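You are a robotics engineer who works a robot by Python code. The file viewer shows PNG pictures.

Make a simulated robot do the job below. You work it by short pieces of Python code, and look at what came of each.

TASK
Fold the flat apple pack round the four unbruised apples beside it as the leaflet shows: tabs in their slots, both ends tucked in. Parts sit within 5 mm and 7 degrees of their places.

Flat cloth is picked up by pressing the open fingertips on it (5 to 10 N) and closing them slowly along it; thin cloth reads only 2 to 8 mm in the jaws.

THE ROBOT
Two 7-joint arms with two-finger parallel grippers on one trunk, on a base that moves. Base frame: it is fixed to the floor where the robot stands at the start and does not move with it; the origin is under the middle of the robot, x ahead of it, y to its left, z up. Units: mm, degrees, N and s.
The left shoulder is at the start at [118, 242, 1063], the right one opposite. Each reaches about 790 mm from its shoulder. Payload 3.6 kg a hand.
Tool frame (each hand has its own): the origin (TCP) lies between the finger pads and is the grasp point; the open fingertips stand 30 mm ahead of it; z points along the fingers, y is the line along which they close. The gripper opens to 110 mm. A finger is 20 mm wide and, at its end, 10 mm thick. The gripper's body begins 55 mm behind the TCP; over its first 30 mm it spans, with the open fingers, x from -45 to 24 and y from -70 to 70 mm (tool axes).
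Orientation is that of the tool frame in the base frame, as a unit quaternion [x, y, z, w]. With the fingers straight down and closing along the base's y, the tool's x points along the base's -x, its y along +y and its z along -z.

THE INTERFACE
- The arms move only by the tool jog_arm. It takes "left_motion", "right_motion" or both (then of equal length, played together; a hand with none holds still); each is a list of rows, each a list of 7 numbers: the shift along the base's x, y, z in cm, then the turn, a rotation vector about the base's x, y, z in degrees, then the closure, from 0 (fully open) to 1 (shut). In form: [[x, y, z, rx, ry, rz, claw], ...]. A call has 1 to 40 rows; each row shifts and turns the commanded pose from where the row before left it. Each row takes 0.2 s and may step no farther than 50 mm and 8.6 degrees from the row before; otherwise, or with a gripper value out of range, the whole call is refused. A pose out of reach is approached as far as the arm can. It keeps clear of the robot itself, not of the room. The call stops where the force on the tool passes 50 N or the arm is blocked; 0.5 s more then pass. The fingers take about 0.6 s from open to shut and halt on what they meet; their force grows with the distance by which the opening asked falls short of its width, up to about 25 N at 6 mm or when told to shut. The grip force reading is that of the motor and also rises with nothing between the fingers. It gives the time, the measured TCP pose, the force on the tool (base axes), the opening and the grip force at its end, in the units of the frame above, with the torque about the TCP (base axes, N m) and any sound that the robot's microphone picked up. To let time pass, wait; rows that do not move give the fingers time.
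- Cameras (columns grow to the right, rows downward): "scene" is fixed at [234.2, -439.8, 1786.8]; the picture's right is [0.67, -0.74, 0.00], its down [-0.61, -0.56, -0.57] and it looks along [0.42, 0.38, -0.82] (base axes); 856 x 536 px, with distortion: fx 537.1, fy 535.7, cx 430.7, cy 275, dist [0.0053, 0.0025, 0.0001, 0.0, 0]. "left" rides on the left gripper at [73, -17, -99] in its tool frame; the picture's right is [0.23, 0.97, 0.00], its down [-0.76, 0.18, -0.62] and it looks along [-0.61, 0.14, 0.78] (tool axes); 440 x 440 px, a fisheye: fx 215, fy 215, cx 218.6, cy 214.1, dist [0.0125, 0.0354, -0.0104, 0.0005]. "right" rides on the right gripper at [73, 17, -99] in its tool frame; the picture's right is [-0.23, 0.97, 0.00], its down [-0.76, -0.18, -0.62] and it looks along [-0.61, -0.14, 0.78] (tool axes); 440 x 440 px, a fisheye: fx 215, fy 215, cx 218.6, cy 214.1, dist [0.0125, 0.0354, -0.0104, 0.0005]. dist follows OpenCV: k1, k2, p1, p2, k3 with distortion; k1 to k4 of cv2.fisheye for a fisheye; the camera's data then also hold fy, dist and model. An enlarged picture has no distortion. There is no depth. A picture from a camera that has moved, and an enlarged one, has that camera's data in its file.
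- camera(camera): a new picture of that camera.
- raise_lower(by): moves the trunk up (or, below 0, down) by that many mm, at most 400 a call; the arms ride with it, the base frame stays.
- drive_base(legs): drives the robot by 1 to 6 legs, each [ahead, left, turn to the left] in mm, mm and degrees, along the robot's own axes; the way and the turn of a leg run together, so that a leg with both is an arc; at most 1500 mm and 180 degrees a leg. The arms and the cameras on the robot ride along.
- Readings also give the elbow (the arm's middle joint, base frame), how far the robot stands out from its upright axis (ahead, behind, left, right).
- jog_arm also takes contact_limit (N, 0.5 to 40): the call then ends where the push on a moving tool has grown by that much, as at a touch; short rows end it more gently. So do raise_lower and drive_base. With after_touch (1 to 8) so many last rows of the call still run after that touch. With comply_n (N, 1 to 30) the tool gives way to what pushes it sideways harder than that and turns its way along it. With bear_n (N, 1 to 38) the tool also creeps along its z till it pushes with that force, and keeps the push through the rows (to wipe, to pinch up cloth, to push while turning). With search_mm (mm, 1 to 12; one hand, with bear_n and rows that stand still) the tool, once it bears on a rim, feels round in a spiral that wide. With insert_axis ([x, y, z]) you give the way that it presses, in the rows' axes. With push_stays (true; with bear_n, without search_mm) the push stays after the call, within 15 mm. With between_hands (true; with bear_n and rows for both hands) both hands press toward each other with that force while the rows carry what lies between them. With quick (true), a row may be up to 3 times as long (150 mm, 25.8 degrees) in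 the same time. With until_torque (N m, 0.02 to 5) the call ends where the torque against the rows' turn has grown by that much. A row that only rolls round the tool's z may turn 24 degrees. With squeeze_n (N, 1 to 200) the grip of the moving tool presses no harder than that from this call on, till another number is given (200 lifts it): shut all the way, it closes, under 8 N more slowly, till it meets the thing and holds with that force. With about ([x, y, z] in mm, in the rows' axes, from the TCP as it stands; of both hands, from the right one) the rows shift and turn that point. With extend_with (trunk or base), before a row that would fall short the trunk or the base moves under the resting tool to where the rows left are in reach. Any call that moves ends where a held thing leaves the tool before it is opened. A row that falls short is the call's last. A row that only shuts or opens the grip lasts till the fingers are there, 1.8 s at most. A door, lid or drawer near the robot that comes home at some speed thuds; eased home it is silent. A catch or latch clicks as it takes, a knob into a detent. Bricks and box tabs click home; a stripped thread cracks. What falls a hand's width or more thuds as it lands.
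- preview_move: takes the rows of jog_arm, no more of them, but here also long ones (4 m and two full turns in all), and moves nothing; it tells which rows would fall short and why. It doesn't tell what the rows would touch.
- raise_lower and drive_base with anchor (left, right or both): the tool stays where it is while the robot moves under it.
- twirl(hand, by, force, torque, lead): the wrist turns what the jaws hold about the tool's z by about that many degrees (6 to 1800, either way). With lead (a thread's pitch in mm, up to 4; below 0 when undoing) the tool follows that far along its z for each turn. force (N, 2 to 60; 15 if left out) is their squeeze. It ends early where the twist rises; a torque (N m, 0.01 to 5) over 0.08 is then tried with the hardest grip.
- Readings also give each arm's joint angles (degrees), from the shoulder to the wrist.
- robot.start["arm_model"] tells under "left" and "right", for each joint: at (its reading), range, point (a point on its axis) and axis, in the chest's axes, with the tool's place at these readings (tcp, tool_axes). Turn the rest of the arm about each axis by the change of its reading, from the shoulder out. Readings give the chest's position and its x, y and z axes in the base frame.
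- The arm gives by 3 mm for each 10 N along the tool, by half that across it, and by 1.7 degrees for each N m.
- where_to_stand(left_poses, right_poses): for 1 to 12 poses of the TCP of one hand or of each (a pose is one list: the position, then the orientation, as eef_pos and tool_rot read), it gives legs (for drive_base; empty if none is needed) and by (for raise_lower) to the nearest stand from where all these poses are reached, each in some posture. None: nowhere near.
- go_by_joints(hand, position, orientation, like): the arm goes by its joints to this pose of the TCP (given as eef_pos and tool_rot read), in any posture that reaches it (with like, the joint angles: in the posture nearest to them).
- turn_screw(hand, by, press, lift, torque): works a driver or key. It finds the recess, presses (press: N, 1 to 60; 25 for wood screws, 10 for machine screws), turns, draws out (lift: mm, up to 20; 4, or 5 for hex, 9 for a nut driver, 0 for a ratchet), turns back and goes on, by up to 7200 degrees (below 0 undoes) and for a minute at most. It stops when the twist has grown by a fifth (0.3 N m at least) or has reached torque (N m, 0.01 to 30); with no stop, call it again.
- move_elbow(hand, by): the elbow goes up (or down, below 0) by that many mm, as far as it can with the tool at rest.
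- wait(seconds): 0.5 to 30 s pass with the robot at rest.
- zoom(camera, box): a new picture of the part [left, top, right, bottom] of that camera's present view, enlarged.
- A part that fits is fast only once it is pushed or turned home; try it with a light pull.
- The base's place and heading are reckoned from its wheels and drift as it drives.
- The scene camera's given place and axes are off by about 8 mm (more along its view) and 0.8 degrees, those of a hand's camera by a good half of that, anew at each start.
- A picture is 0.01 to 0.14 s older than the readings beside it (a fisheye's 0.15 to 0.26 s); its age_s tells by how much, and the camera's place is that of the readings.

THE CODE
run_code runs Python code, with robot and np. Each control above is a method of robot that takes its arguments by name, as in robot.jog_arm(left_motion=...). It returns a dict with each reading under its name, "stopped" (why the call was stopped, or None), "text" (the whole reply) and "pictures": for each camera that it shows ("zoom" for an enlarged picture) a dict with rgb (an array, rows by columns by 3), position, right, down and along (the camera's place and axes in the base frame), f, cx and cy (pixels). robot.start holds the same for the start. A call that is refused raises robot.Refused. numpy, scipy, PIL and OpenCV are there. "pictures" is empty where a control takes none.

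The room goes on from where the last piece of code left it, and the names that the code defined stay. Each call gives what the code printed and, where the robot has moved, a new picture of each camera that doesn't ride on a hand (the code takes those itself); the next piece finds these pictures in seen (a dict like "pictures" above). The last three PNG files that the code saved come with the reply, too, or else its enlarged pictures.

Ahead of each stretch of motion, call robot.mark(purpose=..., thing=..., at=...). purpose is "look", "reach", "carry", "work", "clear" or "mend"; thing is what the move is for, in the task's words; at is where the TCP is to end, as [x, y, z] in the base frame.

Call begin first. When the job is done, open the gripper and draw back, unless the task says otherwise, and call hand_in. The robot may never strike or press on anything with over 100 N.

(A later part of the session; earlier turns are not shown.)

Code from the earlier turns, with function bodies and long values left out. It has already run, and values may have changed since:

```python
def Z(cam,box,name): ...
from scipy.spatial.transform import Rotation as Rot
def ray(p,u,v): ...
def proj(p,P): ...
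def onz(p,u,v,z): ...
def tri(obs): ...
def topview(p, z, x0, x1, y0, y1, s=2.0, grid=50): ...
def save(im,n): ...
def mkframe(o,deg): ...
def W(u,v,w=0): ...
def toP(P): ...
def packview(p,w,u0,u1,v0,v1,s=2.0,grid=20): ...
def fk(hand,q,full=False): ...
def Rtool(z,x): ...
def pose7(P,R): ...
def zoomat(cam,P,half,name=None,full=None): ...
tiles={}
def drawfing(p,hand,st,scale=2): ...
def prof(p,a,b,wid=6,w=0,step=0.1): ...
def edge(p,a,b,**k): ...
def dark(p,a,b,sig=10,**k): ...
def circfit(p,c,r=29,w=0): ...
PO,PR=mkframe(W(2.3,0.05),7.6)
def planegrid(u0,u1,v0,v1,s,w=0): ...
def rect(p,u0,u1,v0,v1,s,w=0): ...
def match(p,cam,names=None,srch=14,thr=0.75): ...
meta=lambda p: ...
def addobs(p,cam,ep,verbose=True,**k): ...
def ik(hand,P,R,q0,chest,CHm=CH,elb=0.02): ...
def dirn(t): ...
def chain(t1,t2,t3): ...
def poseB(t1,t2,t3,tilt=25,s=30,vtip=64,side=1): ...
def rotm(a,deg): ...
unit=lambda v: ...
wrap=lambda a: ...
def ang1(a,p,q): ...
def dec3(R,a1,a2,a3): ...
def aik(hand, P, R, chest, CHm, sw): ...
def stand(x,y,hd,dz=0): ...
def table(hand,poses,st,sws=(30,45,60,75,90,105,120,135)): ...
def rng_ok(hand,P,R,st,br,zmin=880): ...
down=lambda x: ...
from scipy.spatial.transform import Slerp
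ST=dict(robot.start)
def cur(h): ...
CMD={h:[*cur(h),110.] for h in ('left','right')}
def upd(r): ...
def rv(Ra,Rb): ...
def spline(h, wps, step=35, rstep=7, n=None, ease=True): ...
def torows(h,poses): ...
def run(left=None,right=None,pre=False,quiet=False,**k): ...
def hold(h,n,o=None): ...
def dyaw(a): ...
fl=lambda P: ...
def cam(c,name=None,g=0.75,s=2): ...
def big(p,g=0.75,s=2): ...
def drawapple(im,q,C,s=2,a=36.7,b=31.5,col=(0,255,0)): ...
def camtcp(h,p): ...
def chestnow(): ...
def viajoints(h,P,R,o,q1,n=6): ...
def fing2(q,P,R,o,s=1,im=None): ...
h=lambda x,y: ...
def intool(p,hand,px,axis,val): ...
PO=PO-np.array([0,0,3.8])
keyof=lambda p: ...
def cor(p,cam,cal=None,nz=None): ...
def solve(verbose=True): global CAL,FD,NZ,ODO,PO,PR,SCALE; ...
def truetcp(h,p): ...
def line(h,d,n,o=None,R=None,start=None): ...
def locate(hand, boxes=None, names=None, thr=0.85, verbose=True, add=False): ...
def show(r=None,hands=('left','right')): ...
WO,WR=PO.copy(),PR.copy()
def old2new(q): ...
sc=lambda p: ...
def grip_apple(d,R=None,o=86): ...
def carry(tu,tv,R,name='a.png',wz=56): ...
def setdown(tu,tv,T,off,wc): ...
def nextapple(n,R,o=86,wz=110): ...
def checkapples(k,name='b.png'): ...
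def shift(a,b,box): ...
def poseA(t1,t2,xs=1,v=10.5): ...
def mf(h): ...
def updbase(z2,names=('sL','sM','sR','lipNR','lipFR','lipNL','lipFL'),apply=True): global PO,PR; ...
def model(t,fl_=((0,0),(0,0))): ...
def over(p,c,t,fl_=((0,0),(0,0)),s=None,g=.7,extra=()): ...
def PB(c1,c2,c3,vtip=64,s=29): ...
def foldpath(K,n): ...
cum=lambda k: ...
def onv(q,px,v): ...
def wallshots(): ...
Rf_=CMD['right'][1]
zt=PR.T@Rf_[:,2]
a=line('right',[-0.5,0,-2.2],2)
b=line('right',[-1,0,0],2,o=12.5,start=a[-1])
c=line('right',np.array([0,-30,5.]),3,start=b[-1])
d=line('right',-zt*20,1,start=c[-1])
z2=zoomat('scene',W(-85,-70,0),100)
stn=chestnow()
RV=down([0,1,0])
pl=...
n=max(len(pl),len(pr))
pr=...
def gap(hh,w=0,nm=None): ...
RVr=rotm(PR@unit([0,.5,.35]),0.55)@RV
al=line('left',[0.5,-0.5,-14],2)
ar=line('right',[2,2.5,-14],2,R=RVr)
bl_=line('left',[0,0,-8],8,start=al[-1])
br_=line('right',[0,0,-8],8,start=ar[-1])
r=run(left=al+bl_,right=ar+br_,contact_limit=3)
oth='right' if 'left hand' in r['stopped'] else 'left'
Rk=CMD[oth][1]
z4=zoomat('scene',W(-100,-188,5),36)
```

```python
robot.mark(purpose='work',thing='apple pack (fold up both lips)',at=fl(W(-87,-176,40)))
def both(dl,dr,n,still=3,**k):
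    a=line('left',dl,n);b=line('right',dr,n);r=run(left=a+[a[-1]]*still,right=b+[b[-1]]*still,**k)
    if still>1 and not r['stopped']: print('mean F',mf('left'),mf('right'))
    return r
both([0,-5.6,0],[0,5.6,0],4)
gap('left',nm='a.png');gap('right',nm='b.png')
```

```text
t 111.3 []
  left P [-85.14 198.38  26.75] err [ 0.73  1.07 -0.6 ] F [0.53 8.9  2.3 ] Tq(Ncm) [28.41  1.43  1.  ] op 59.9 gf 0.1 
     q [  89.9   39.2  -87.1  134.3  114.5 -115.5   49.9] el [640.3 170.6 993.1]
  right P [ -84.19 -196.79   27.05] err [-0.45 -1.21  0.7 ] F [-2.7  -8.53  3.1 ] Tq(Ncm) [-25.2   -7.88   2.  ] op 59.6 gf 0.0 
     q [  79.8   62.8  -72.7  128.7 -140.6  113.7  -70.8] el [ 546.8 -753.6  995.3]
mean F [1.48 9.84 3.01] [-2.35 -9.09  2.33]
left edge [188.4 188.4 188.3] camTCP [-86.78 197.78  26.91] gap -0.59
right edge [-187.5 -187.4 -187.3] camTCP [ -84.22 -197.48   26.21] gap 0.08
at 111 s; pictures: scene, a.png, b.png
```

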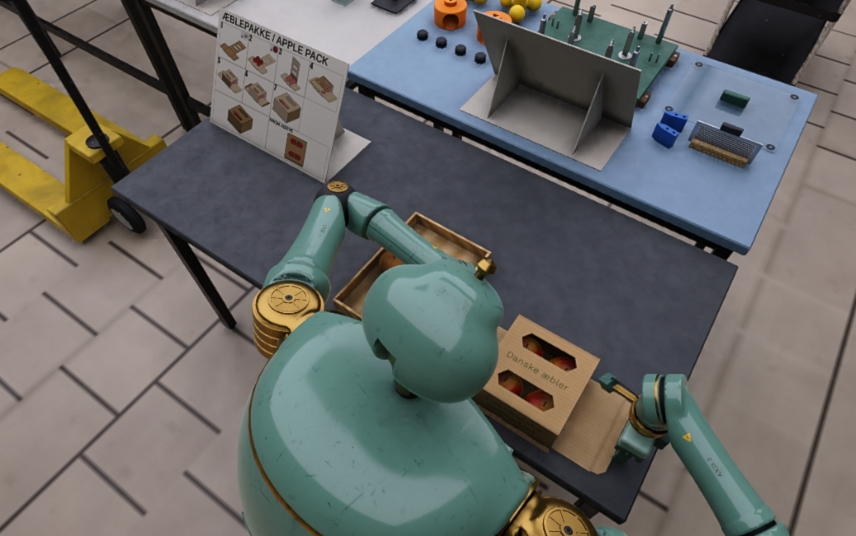

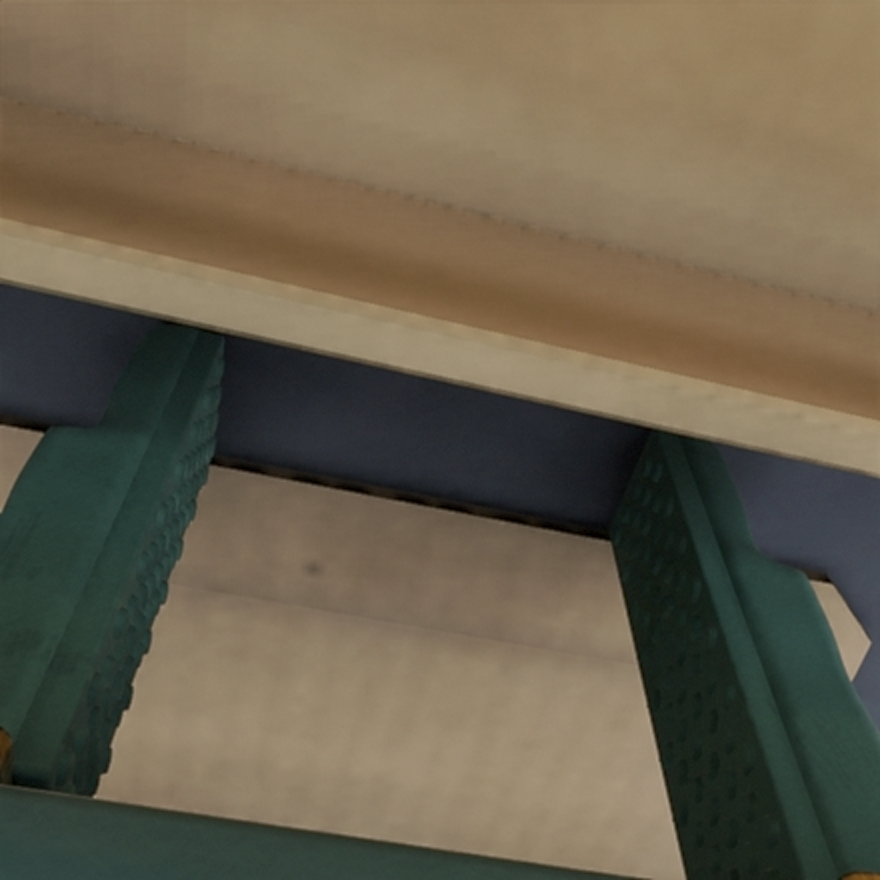

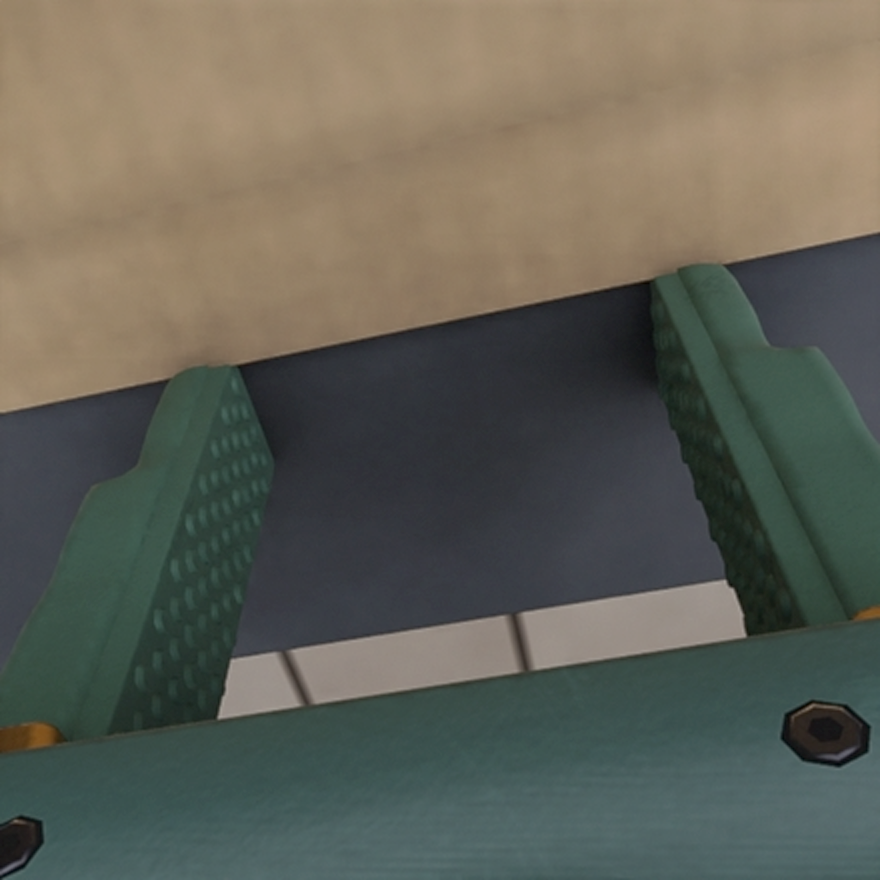

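```python
g2=lambda a:np.array([np.cos(np.radians(a)),np.sin(np.radians(a))])
def Cpt(f,l,x=23.7): return np.array([86.35,-1.5])+77.6*g2(f)+x*g2(f+l)+1.5*g2(f+l-90)
def arcboth(DL,DR=None,still=3,**k):
    # DL, DR: lists of (outward, up) offsets from the present commanded poses
    DR=DL if DR is None else DR
    a=[(CMD['left'][0]+PR@np.array([0,d[0],d[1]]),CMD['left'][1],CMD['left'][2]) for d in DL];b=[(CMD['right'][0]+PR@np.array([0,-d[0],d[1]]),CMD['right'][1],CMD['right'][2]) for d in DR]
    r=run(left=a+[a[-1]]*still,right=b+[b[-1]]*still,**k)
    if still>1 and not r['stopped']: print('mean F',mf('left'),mf('right'))
    return r
def flapshots(fl_):
    global pL,pR,z4
    pL=cam('left');pR=cam('right');z4=zoomat('scene',W(-100,-135,35),62)
    save(over(pL,'left',(90,180,270),fl_),'a.png');save(over(pR,'right',(90,180,270),fl_),'b.png');save(over(z4,'scene',(90,180,270),fl_),'c.png')
CMD0={k:list(v) for k,v in CMD.items()}
arcboth([Cpt(f,f/3)-Cpt(0,0) for f in (0.7,1.8,3.2,5,7,9,10.8,12)])
flapshots(((12,4),(12,4)))
```

```text
t 113.6 []
  left P [-84.26 192.63  48.65] err [ 1.62 -2.49 -1.42] F [-0.73 -0.21  0.3 ] Tq(Ncm) [2.49 3.72 0.  ] op 59.9 gf 0.1 
     q [  93.8   38.7  -86.2  134.9  118.8 -115.5   51.2] el [ 647.8  167.2 1007.7]
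  right P [ -84.36 -191.83   49.65] err [-0.63  1.55  0.58] F [0.05 0.4  1.6 ] Tq(Ncm) [3.23 1.61 1.  ] op 59.6 gf 0.0 
     q [  82.9   62.5  -71.5  129.7 -138.4  116.8  -71.3] el [ 548.4 -751.  1001.6]
mean F [ 0.27 -0.04  0.02] [-0.24  0.18 -0.12]
at 114 s; pictures: scene, a.png, b.png, c.png
```

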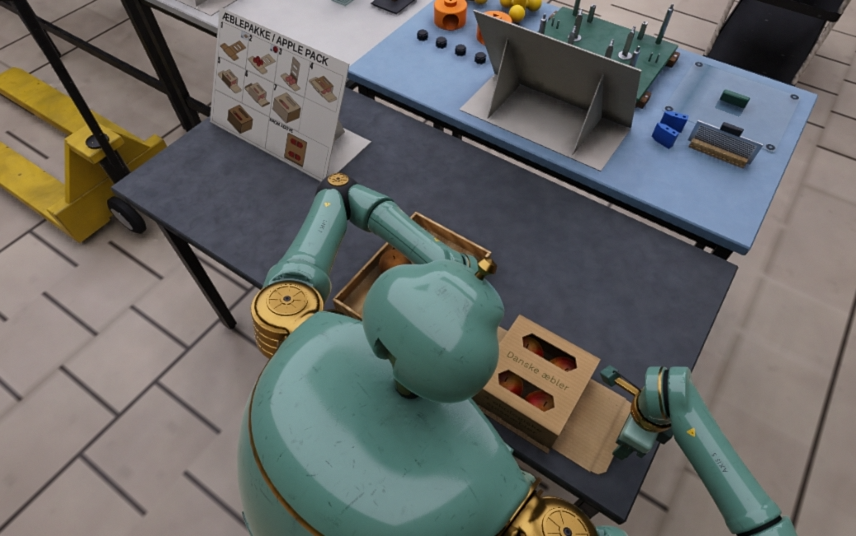

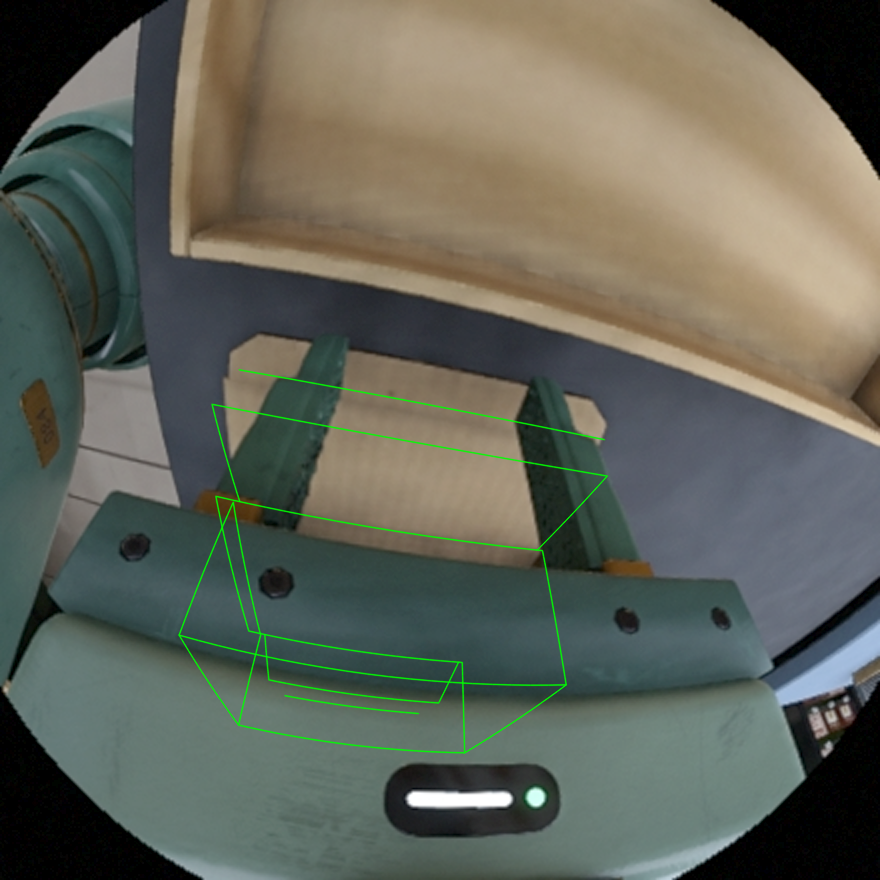

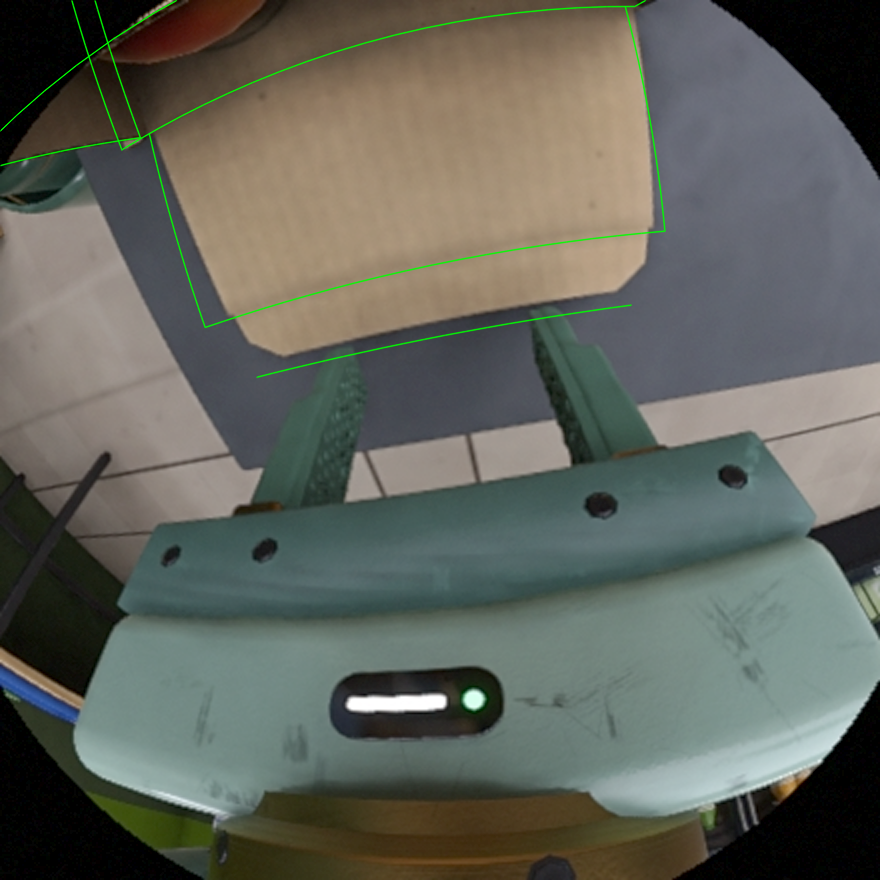

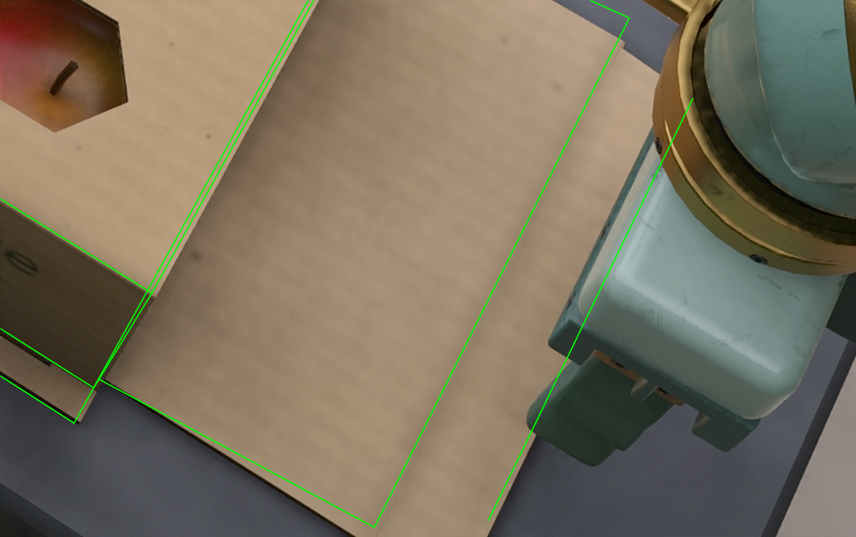

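```python
z2=zoomat('scene',W(-85,-70,0),100);m=match(old2new(z2),'scene',srch=10,thr=.6);print({k:v[1:] for k,v in m.items()})
print({k:v[1:] for k,v in match(pR,'right',names=('lipNR','lipFR'),thr=.7).items()},{k:v[1:] for k,v in match(pL,'left',names=('lipNL','lipFL'),thr=.6).items()})
z5=zoomat('scene',W(-165,-150,0),30);save(over(z5,'scene',(90,180,270)),'a.png')
z6=robot.zoom(camera='right',box=[145,160,195,210])['pictures']['zoom'];z7=robot.zoom(camera='right',box=[255,140,305,190])['pictures']['zoom'];save(np.hstack([big(z6),big(z7)]),'b.png')
save(over(z2,'scene',(90,180,270)),'c.png')
```

```text
{'sM': (-0.02, -0.99, 0.63), 'sR': (0.09, -1.02, 0.62), 'lipNR': (0.89, -1.07, 0.93), 'inR': (0.57, -2.26, 0.77)}
{'lipNR': (2.61, -0.95, 0.94), 'lipFR': (2.91, -0.51, 0.97)} {'lipNL': (-1.19, 0.74, 0.92), 'lipFL': (-0.09, 0.65, 0.64)}
at 114 s; pictures: a.png, b.png, c.png
```

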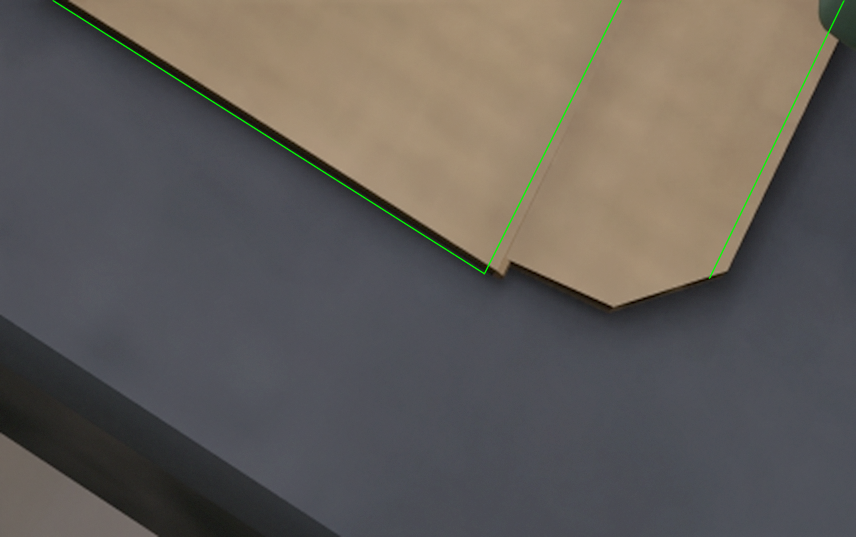

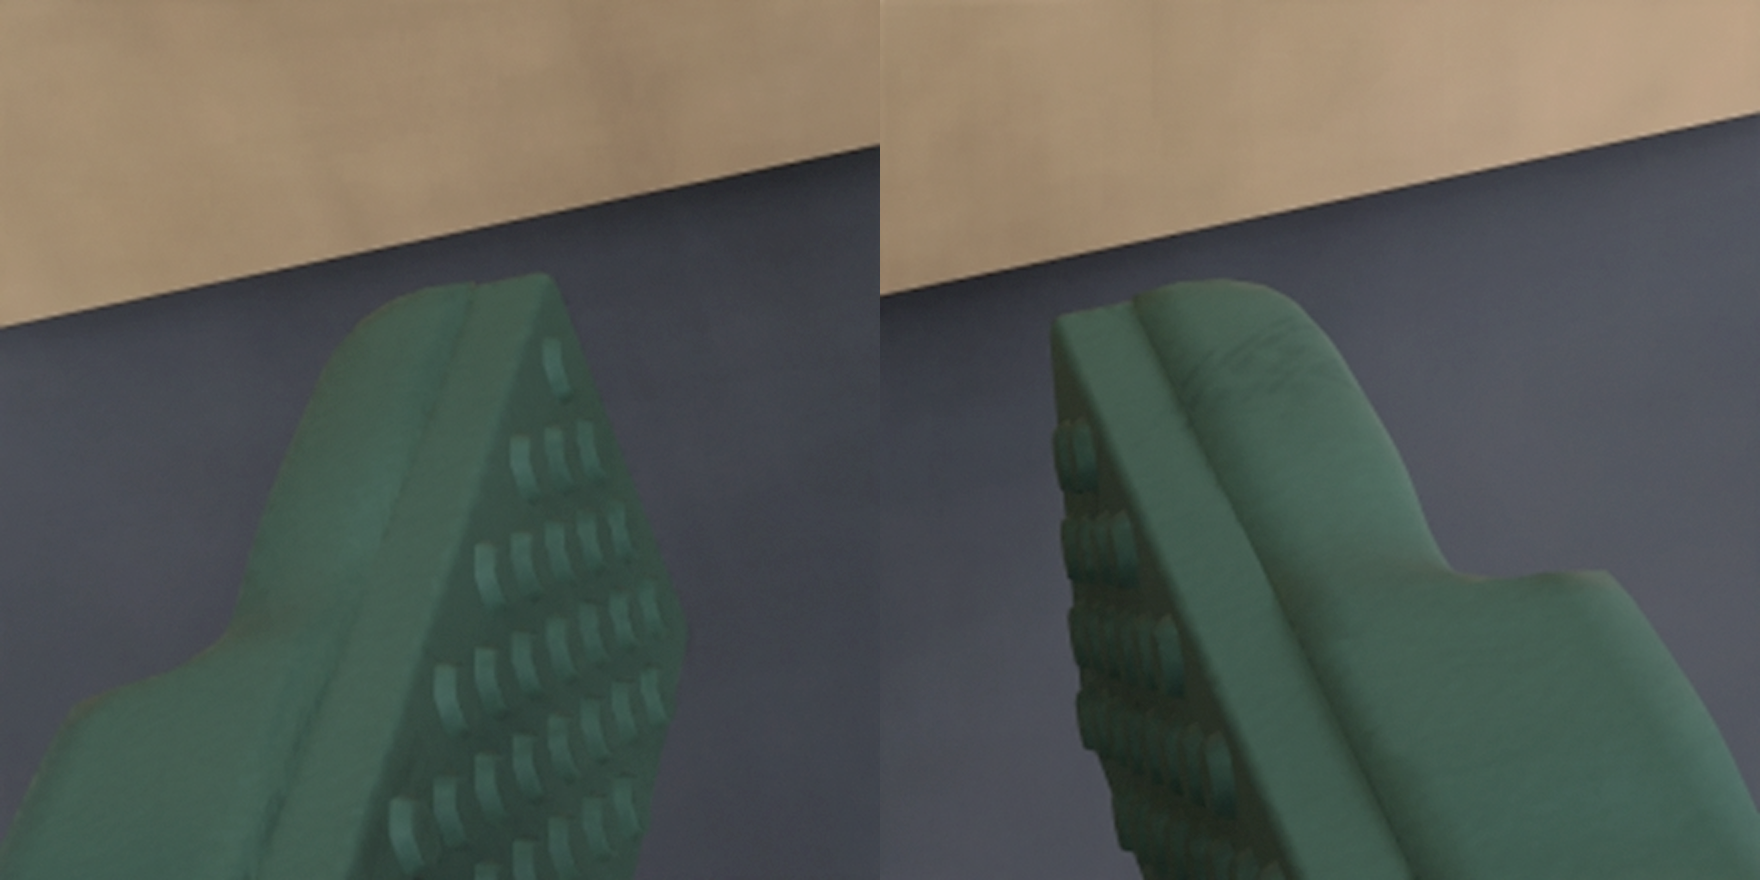

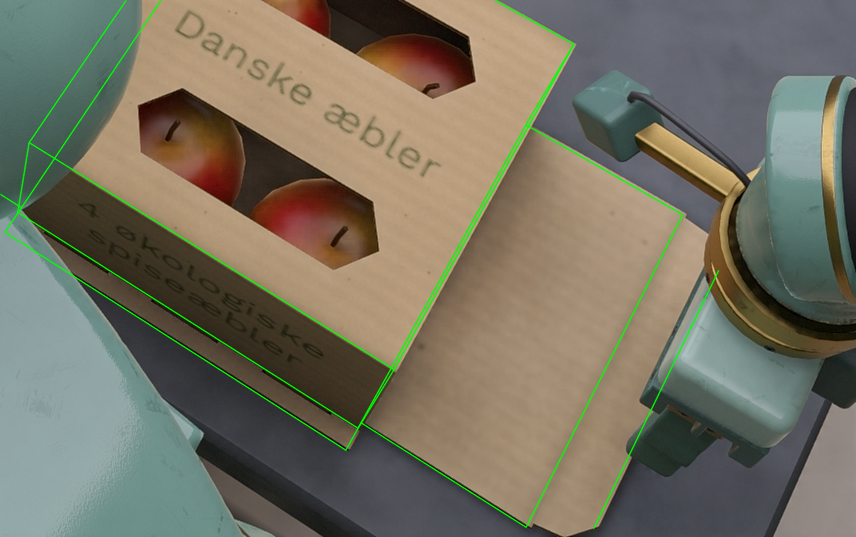

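```python
z5=zoomat('scene',W(-160,-100,0),62);q=sc(z5);q0=old2new(cor(tiles['rf'],'scene'));qb=sc(tiles['base'])
def ee(q):
    print(' base',np.array([edge(q,(-190,v),(-179,v),wid=10)[0] for v in (-20,-40,-60,-78)]),'flap',np.array([edge(q,(-177,v),(-163,v),wid=10)[0] for v in (-95,-115,-135,-155)]),'lip',np.array([edge(q,(-174,v),(-160,v),wid=2)[0] for v in (-168,-175)]))
ee(q)
sv=PO.copy(),PR.copy();PO,PR=WO,WR;ee(q0);ee(qb);PO,PR=sv
zl=robot.zoom(camera='left',box=[95,150,215,270])['pictures']['zoom'];save(big(zl),'a.png')
```

```text
base [-183.9 -183.9 -183.8 -183.8] flap [-169.9 -169.8 -169.7 -169.7] lip [-167.2 -166. ]
 base [-184.2 -184.2 -184.2 -184.3] flap [-170.4 -170.3 -170.4 -170.4] lip [-167.9 -166.8]
 base [-184.2 -184.3 -184.3 -184.3] flap [-170.4 -170.4 -163.6 -177. ] lip [-174. -174.]
at 114 s; pictures: a.png
```

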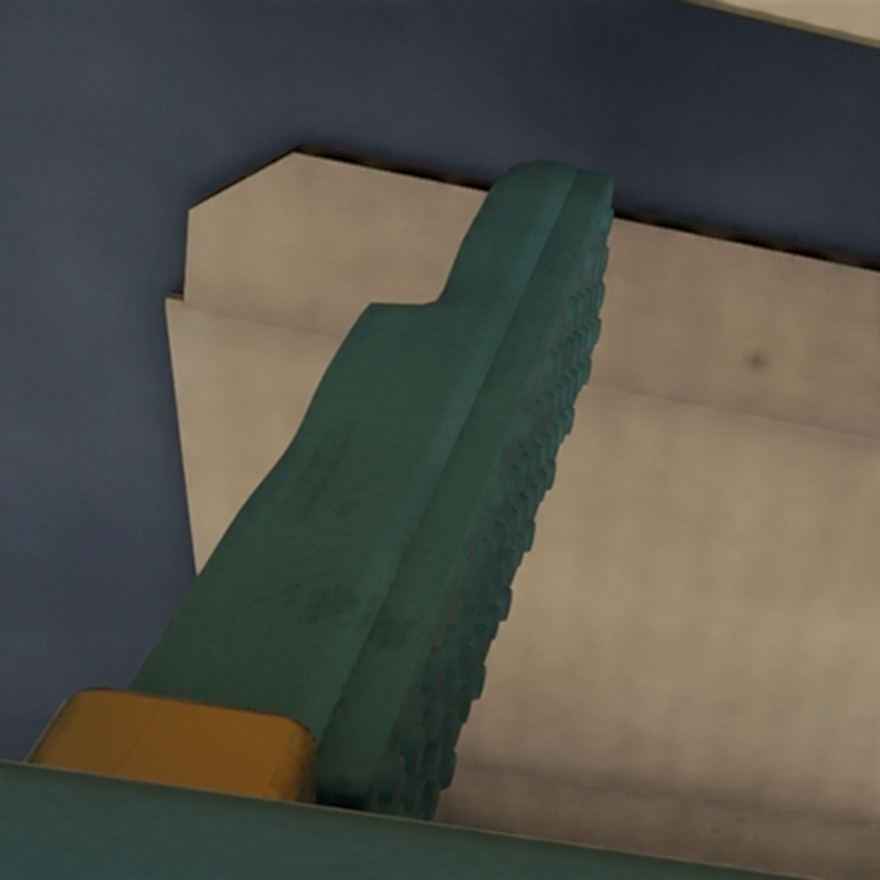

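```python
PO=W(0.15,-0.2);PR=PR@rotm([0,0,1],0.17)
SG={'left':1,'right':-1}
def Rt_(hh,tilt,xs=1):
    s=SG[hh];t=np.radians(tilt);return Rtool([0,-s*np.sin(t),-np.cos(t)],[xs,0,0])
def padpose(hh,C,tilt,o,which=1,u=-87,xs=1):
    # pose that puts the tip edge of the outer (1) or inner (-1) pad at C=(outward, up)
    s=SG[hh];t=np.radians(tilt);z=np.array([-np.sin(t),-np.cos(t)]);y=np.array([np.cos(t),-np.sin(t)]);c=np.array(C,float)-which*y*o/2-30*z
    return W(u,s*c[0],c[1]),Rt_(hh,tilt,xs),o
for hh,br in (('left',-1),('right',1)):
    for xs in (1,-1):
        for C,tl,o in (((190,-3),5,50),((150,55),40,20),((106,58),45,20),((88,70),60,0),((88,70),30,0)):
            P,R,_=padpose(hh,C,tl,o,xs=xs);print(hh,xs,C,tl,rng_ok(hh,P,R,stn,br),[np.round(x[0]) for x in aik(hh,P,R,*stn,80) if np.sign(x[0][5])==br])
```

```text
left 1 (190, -3) 5 --6#########3 [array([  88.,   36.,  -85.,  133.,  110., -110.,  -41.])]
left 1 (150, 55) 40 4444444444333 [array([ 80.,  58., -73., 143.,  96., -67., -73.])]
left 1 (106, 58) 45 4444444444433 [array([ 83.,  52., -79., 140.,  88., -60., -69.])]
left 1 (88, 70) 60 4444444444333 [array([ 72.,  57., -77., 139.,  81., -39., -85.])]
left 1 (88, 70) 30 zzz#########3 [array([ 92.,  39., -80., 136., 100., -82., -52.])]
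left -1 (190, -3) 5 --6#########3 [array([  88.,   36.,  -85.,  133.,  110., -110.,  139.])]
left -1 (150, 55) 40 4444444444333 [array([ 80.,  58., -73., 143.,  96., -67., 107.])]
left -1 (106, 58) 45 4444444444433 [array([ 83.,  52., -79., 140.,  88., -60., 111.])]
left -1 (88, 70) 60 4444444444333 [array([ 72.,  57., -77., 139.,  81., -39.,  95.])]
left -1 (88, 70) 30 zzz#########3 [array([ 92.,  39., -80., 136., 100., -82., 128.])]
right 1 (190, -3) 5 --55######333 [array([  76.,   61.,  -68.,  130., -137.,  111.,   22.])]
right 1 (150, 55) 40 zzz#####33333 [array([ 59.,  72., -46., 123., -94.,  85.,   9.])]
right 1 (106, 58) 45 zzz######3333 [array([ 64.,  70., -53., 126., -90.,  77.,  16.])]
right 1 (88, 70) 60 zzz######3333 [array([ 50.,  69., -45., 121., -75.,  70.,   3.])]
right 1 (88, 70) 30 5z#######3333 [array([  82.,   64.,  -67.,  130., -105.,   87.,   30.])]
right -1 (190, -3) 5 --577#####333 [array([  76.,   61.,  -68.,  130., -137.,  111., -158.])]
right -1 (150, 55) 40 z777777773333 [array([  59.,   72.,  -46.,  123.,  -94.,   85., -171.])]
right -1 (106, 58) 45 7777###773333 [array([  64.,   70.,  -53.,  126.,  -90.,   77., -164.])]
right -1 (88, 70) 60 77777777#3333 [array([  50.,   69.,  -45.,  121.,  -75.,   70., -177.])]
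right -1 (88, 70) 30 57#######3333 [array([  82.,   64.,  -67.,  130., -105.,   87., -150.])]
at 114 s; pictures: none, as the robot has not moved
```

```python
robot.mark(purpose='mend',thing='apple pack (lips of both ends)',at=fl(padpose('right',(188,-3),4.5,54)[0]))
CMD['left'][0]=CMD['left'][0]+PR@np.array([0.5,-2.2,-1.0]);CMD['right'][0]=CMD['right'][0]+PR@np.array([-1.5,1.3,0.3])
PP={hh:spline(hh,[padpose(hh,(191.5,4),4.5,54)],rstep=7.5,n=15) for hh in SG}
if run(**PP,pre=True).startswith('every'):
    run(**PP)
    def padrel(hh,nm=None):
        p,T,R=locate(hh,names=('lipNL','lipFL') if hh=='left' else ('lipNR','lipFR'),thr=.8);s=SG[hh];y=R[:,1]*np.sign(s*(PR.T@R[:,1])[1])
        print('   outer pad tip',toP(T+R[:,2]*30+y*ST[hh+'_opening']/2),'inner',toP(T+R[:,2]*30-y*ST[hh+'_opening']/2),'rot',PR.T@rv(CMD[hh][1],R))
        if nm: save(over(p,hh,(90,180,270)),nm)
        return T
    TL=padrel('left','a.png');TR=padrel('right','b.png')
```

```text
15 rows: every row is in reach
t 117.1 []
  left P [-86.51 167.91  36.25] err [0.49 0.97 0.22] F [-0.06  0.31  0.9 ] Tq(Ncm) [-1.51 -3.84  1.  ] op 53.9 gf 0.0 
     q [  77.    34.4  -72.1  134.   117.1 -127.3  -34.2] el [635.4 150.  934.2]
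  right P [ -85.91 -167.57   34.85] err [ 1.09 -0.64 -1.18] F [-0.69  0.9   0.  ] Tq(Ncm) [ 0.6 -3.1 -1. ] op 53.9 gf 0.0 
     q [  66.4   56.7  -55.2  129.8 -147.   124.    15.1] el [ 551.7 -734.1  950.4]
left 2 marks rms 0.04 d [-3.01 -1.9   0.26 -0.03  0.05  0.17] TCP [-89.42 166.63  36.17] -cmd [-2.42 -0.31  0.14] -read [-2.91 -1.28 -0.08]
   outer pad tip [-89.51 190.94   3.99] inner [-89.21 137.24   8.55] rot [-0.35 -0.09  0.33]
right 1 marks rms 0.01 d [-1.77  0.22 -0.06  0.    0.02  0.  ] TCP [ -88.71 -166.65   33.07] -cmd [-1.71  0.29 -2.96] -read [-2.8   0.92 -1.78]
   outer pad tip [ -89.01 -191.43    1.25] inner [ -88.5  -137.66    5.04] rot [-0.47  0.13 -0.53]
at 117 s; pictures: scene, a.png, b.png
```

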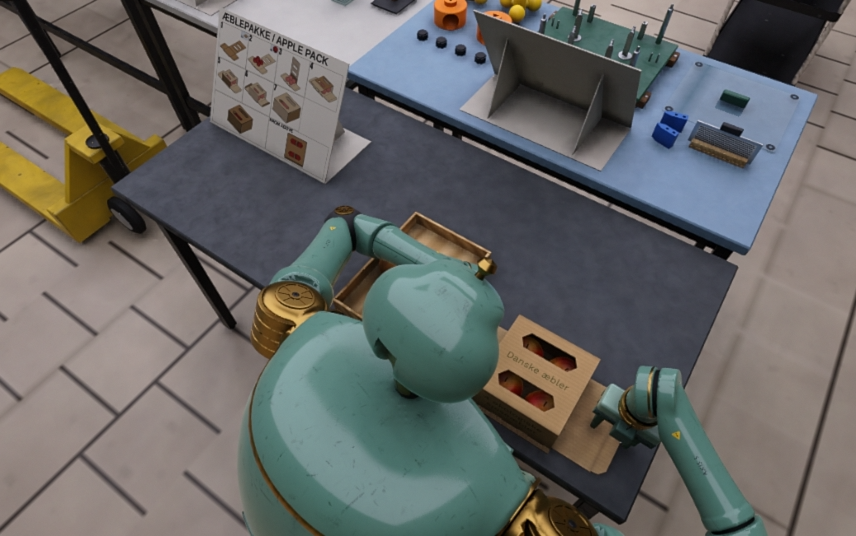

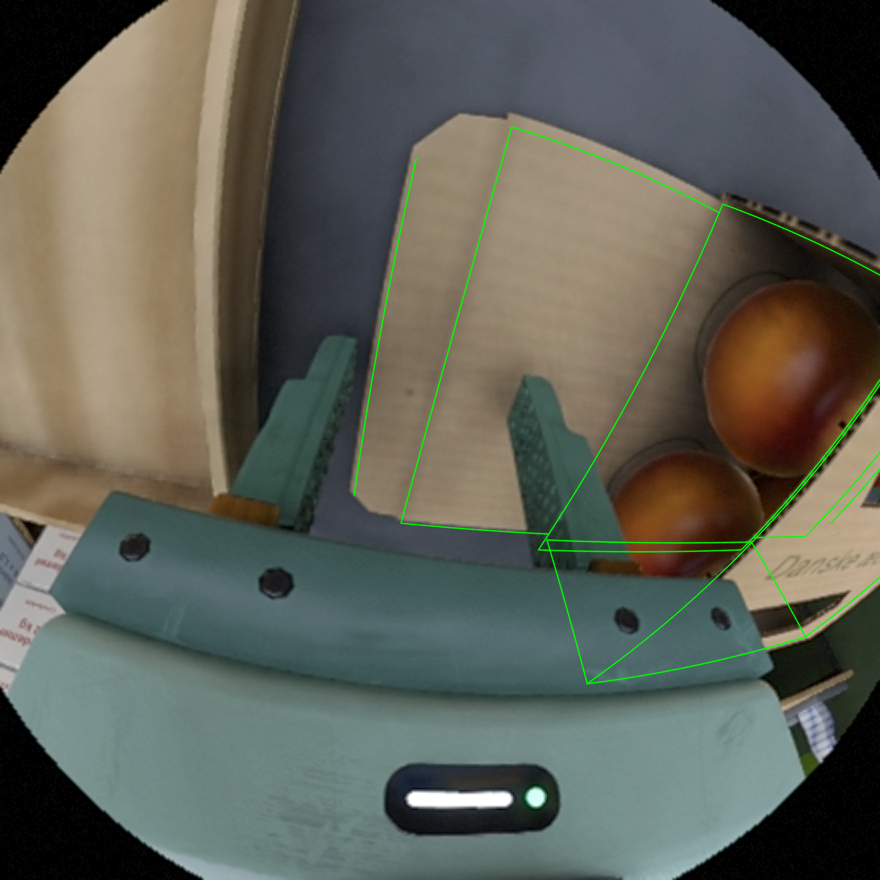

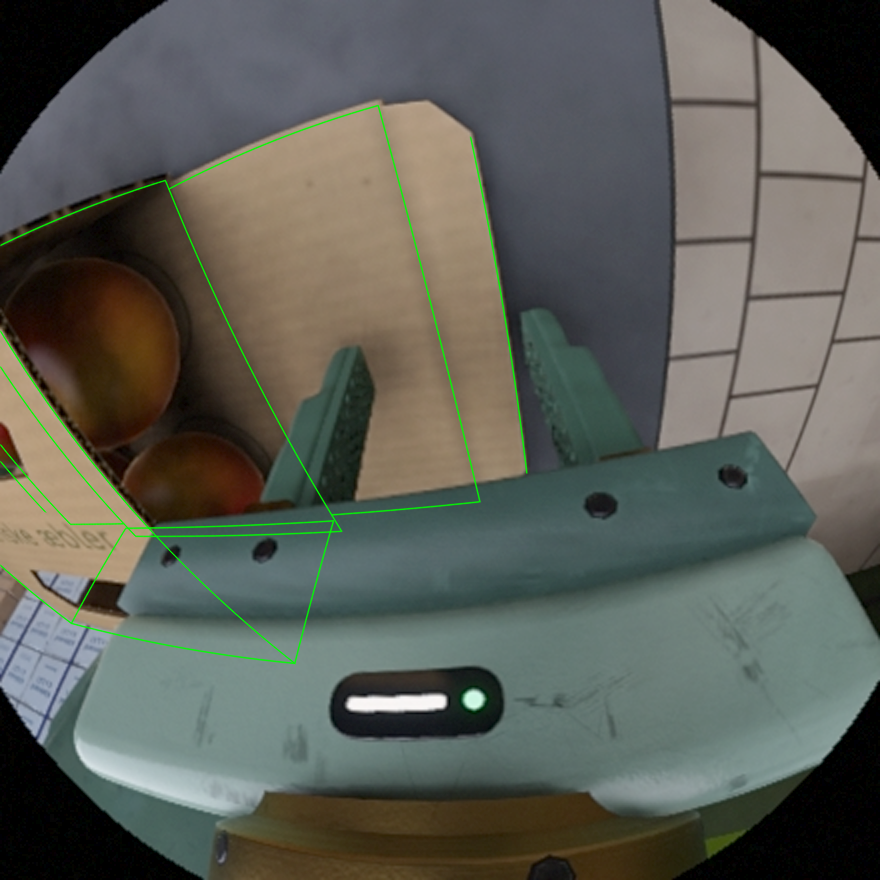

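```python
both([1.5,-1,-7.8],[1.5,1,-6.3],3)
fz=[mf(hh)[2] for hh in SG];dz=[-(4-f)*0.3 if f>0.8 else -1.8 for f in fz];print(dz)
both([0,-5.2,dz[0]],[0,5.6,dz[1]],4)
TL=padrel('left');TR=padrel('right')
def tipshots():
    a=robot.zoom(camera='left',box=[140,150,220,230])['pictures']['zoom'];b=robot.zoom(camera='right',box=[225,135,305,215])['pictures']['zoom'];save(np.hstack([big(a),big(b)]),'a.png')
tipshots()
```

```text
t 118.4 []
  left P [-85.68 166.49  29.55] err [-0.18  0.56  1.32] F [-1.95 -1.06  2.5 ] Tq(Ncm) [16.64  3.88  5.  ] op 53.8 gf 0.0 
     q [  76.    34.1  -72.4  133.1  115.7 -127.1  -34.9] el [632.9 147.4 930.8]
  right P [ -84.95 -166.39   29.75] err [ 0.55 -0.45  0.02] F [-0.53 -0.23 -0.5 ] Tq(Ncm) [-0.86  1.12 -3.  ] op 53.9 gf 0.0 
     q [  65.7   56.5  -55.5  129.4 -147.4  123.1   15.2] el [ 549.5 -736.2  949.4]
mean F [-1.18 -0.03  3.05] [0.45 0.31 0.2 ]
[np.float64(-0.28500000000000003), -1.8]
t 119.9 []
  left P [-86.8  162.6   29.95] err [-1.3   1.87  2.01] F [-2.47  5.06  5.2 ] Tq(Ncm) [35.87  4.41  7.  ] op 54.8 gf 2.1 
     q [  76.6   33.2  -73.1  132.4  116.  -127.4  -34.2] el [637.1 143.1 931.7]
  right P [ -85.23 -162.32   29.05] err [ 0.27 -1.98  1.12] F [ 0.38 -4.08  1.9 ] Tq(Ncm) [-21.95   1.85   1.  ] op 54.3 gf 2.3 
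     q [  66.2   55.7  -56.4  129.5 -148.3  123.7   15.7] el [ 550.4 -731.6  948.8]
mean F [-1.49  5.1   5.5 ] [ 0.3  -3.94  2.65]
left 2 marks rms 0.05 d [-1.84 -3.09 -0.47 -0.03  0.02  0.2 ] TCP [-88.23 161.59  29.34] -cmd [-2.73  0.86  1.4 ] -read [-1.44 -1.01 -0.61]
   outer pad tip [-88.48 186.74  -2.57] inner [-88.02 132.09   1.41] rot [0.34 0.07 0.47]
right 1 marks rms 0.01 d [-2.22  0.33 -0.08  0.01  0.03  0.  ] TCP [ -87.6  -162.2    29.13] -cmd [-2.1  -1.87  1.21] -read [-2.37  0.12  0.08]
   outer pad tip [ -87.69 -187.37   -2.54] inner [ -87.4  -133.19    0.94] rot [-0.83 -0.08 -0.31]
at 120 s; pictures: scene, a.png
```

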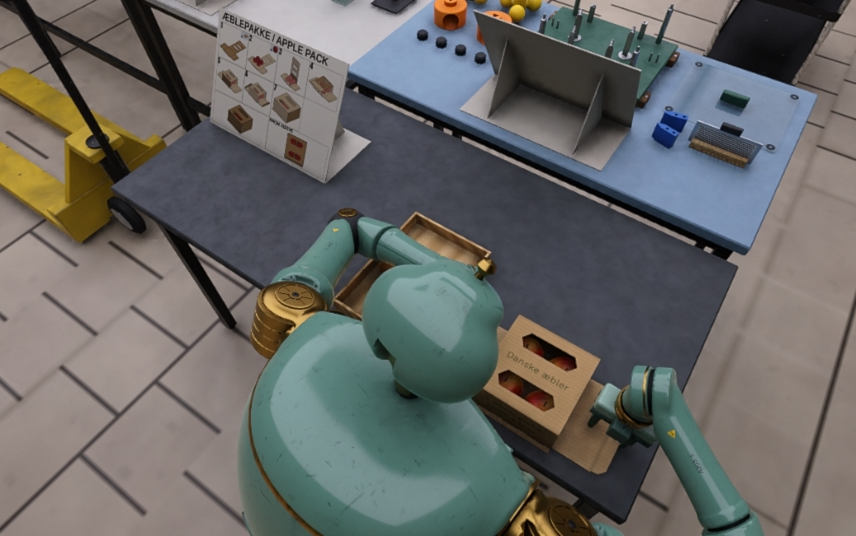

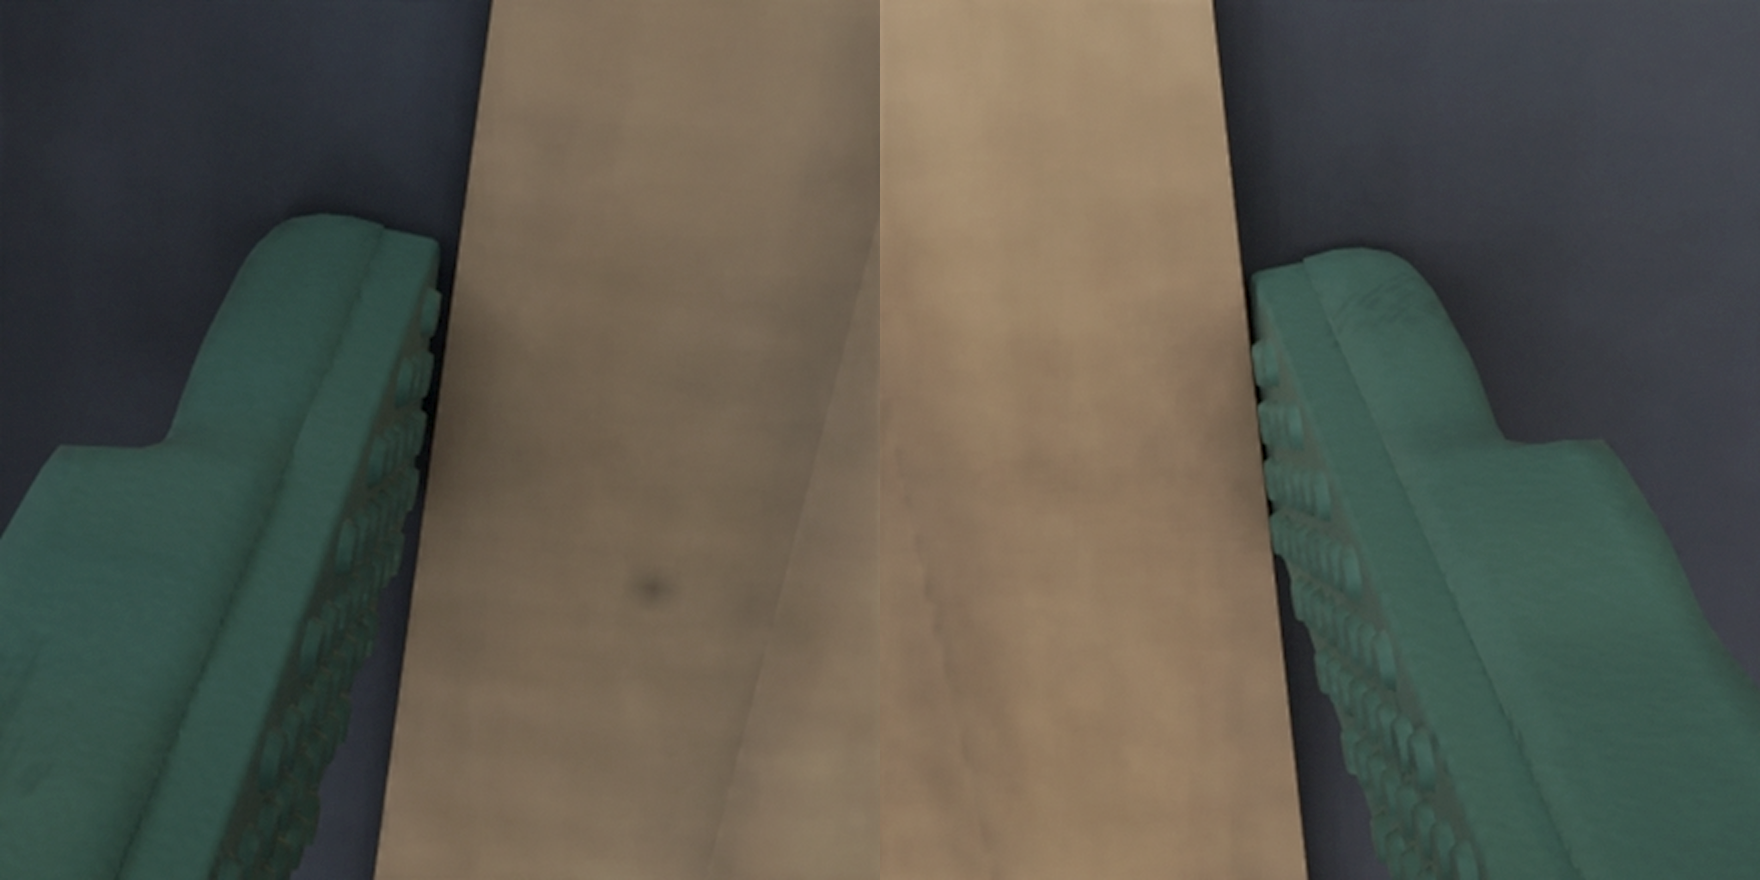

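```python
both([0,-3.3,0.3],[0,3.0,0],3)
print(ST['left_opening'],ST['right_opening'])
if min(mf('left')[1],-mf('right')[1])>7:
    robot.mark(purpose='work',thing='apple pack (fold up both lips)',at=fl(padpose('right',(175,40),4.5,54)[0]))
    arcboth([(0,1.5),(-.1,4),(-.3,7),(-.5,9.5)])
tipshots();z4=zoomat('scene',W(-140,-160,10),45);save(over(z4,'scene',(90,180,270),((4,1),(4,1))),'c.png')
```

```text
t 121.2 []
  left P [-84.67 162.63  29.75] err [0.83 5.19 1.51] F [ 0.1  12.39  4.  ] Tq(Ncm) [44.06  5.36 -3.  ] op 56.3 gf 6.0 
     q [  77.1   32.6  -73.6  132.1  116.2 -127.6  -33.7] el [641.9 141.1 932.2]
  right P [ -83.69 -160.6    28.25] err [ 1.81 -3.26  0.32] F [ -1.33 -10.21   2.4 ] Tq(Ncm) [-41.04   2.32   0.  ] op 55.6 gf 4.9 
     q [  66.7   55.3  -56.9  129.5 -148.9  124.3   16. ] el [ 558.8 -730.2  947.5]
mean F [ 0.19 12.16  3.26] [ -1.46 -10.44   3.07]
56.3 55.6
t 122.7 []
  left P [-85.04 161.37  37.05] err [ 0.46  4.43 -0.69] F [ 0.8  10.79  1.1 ] Tq(Ncm) [38.59  2.04 -5.  ] op 56.0 gf 5.7 
     q [  78.6   32.7  -73.5  132.5  117.7 -127.5  -33.1] el [640.7 143.3 939.5]
  right P [ -83.65 -161.01   36.75] err [ 1.85 -4.17 -0.68] F [ -0.83 -11.79   1.  ] Tq(Ncm) [-37.08   1.8   -1.  ] op 55.9 gf 5.6 
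     q [  68.1   55.3  -56.7  129.7 -148.   125.6   15.7] el [ 561.6 -732.1  951.7]
mean F [ 0.65 11.4   0.24] [ -1.02 -11.72   0.22]
at 123 s; pictures: scene, a.png, c.png
```

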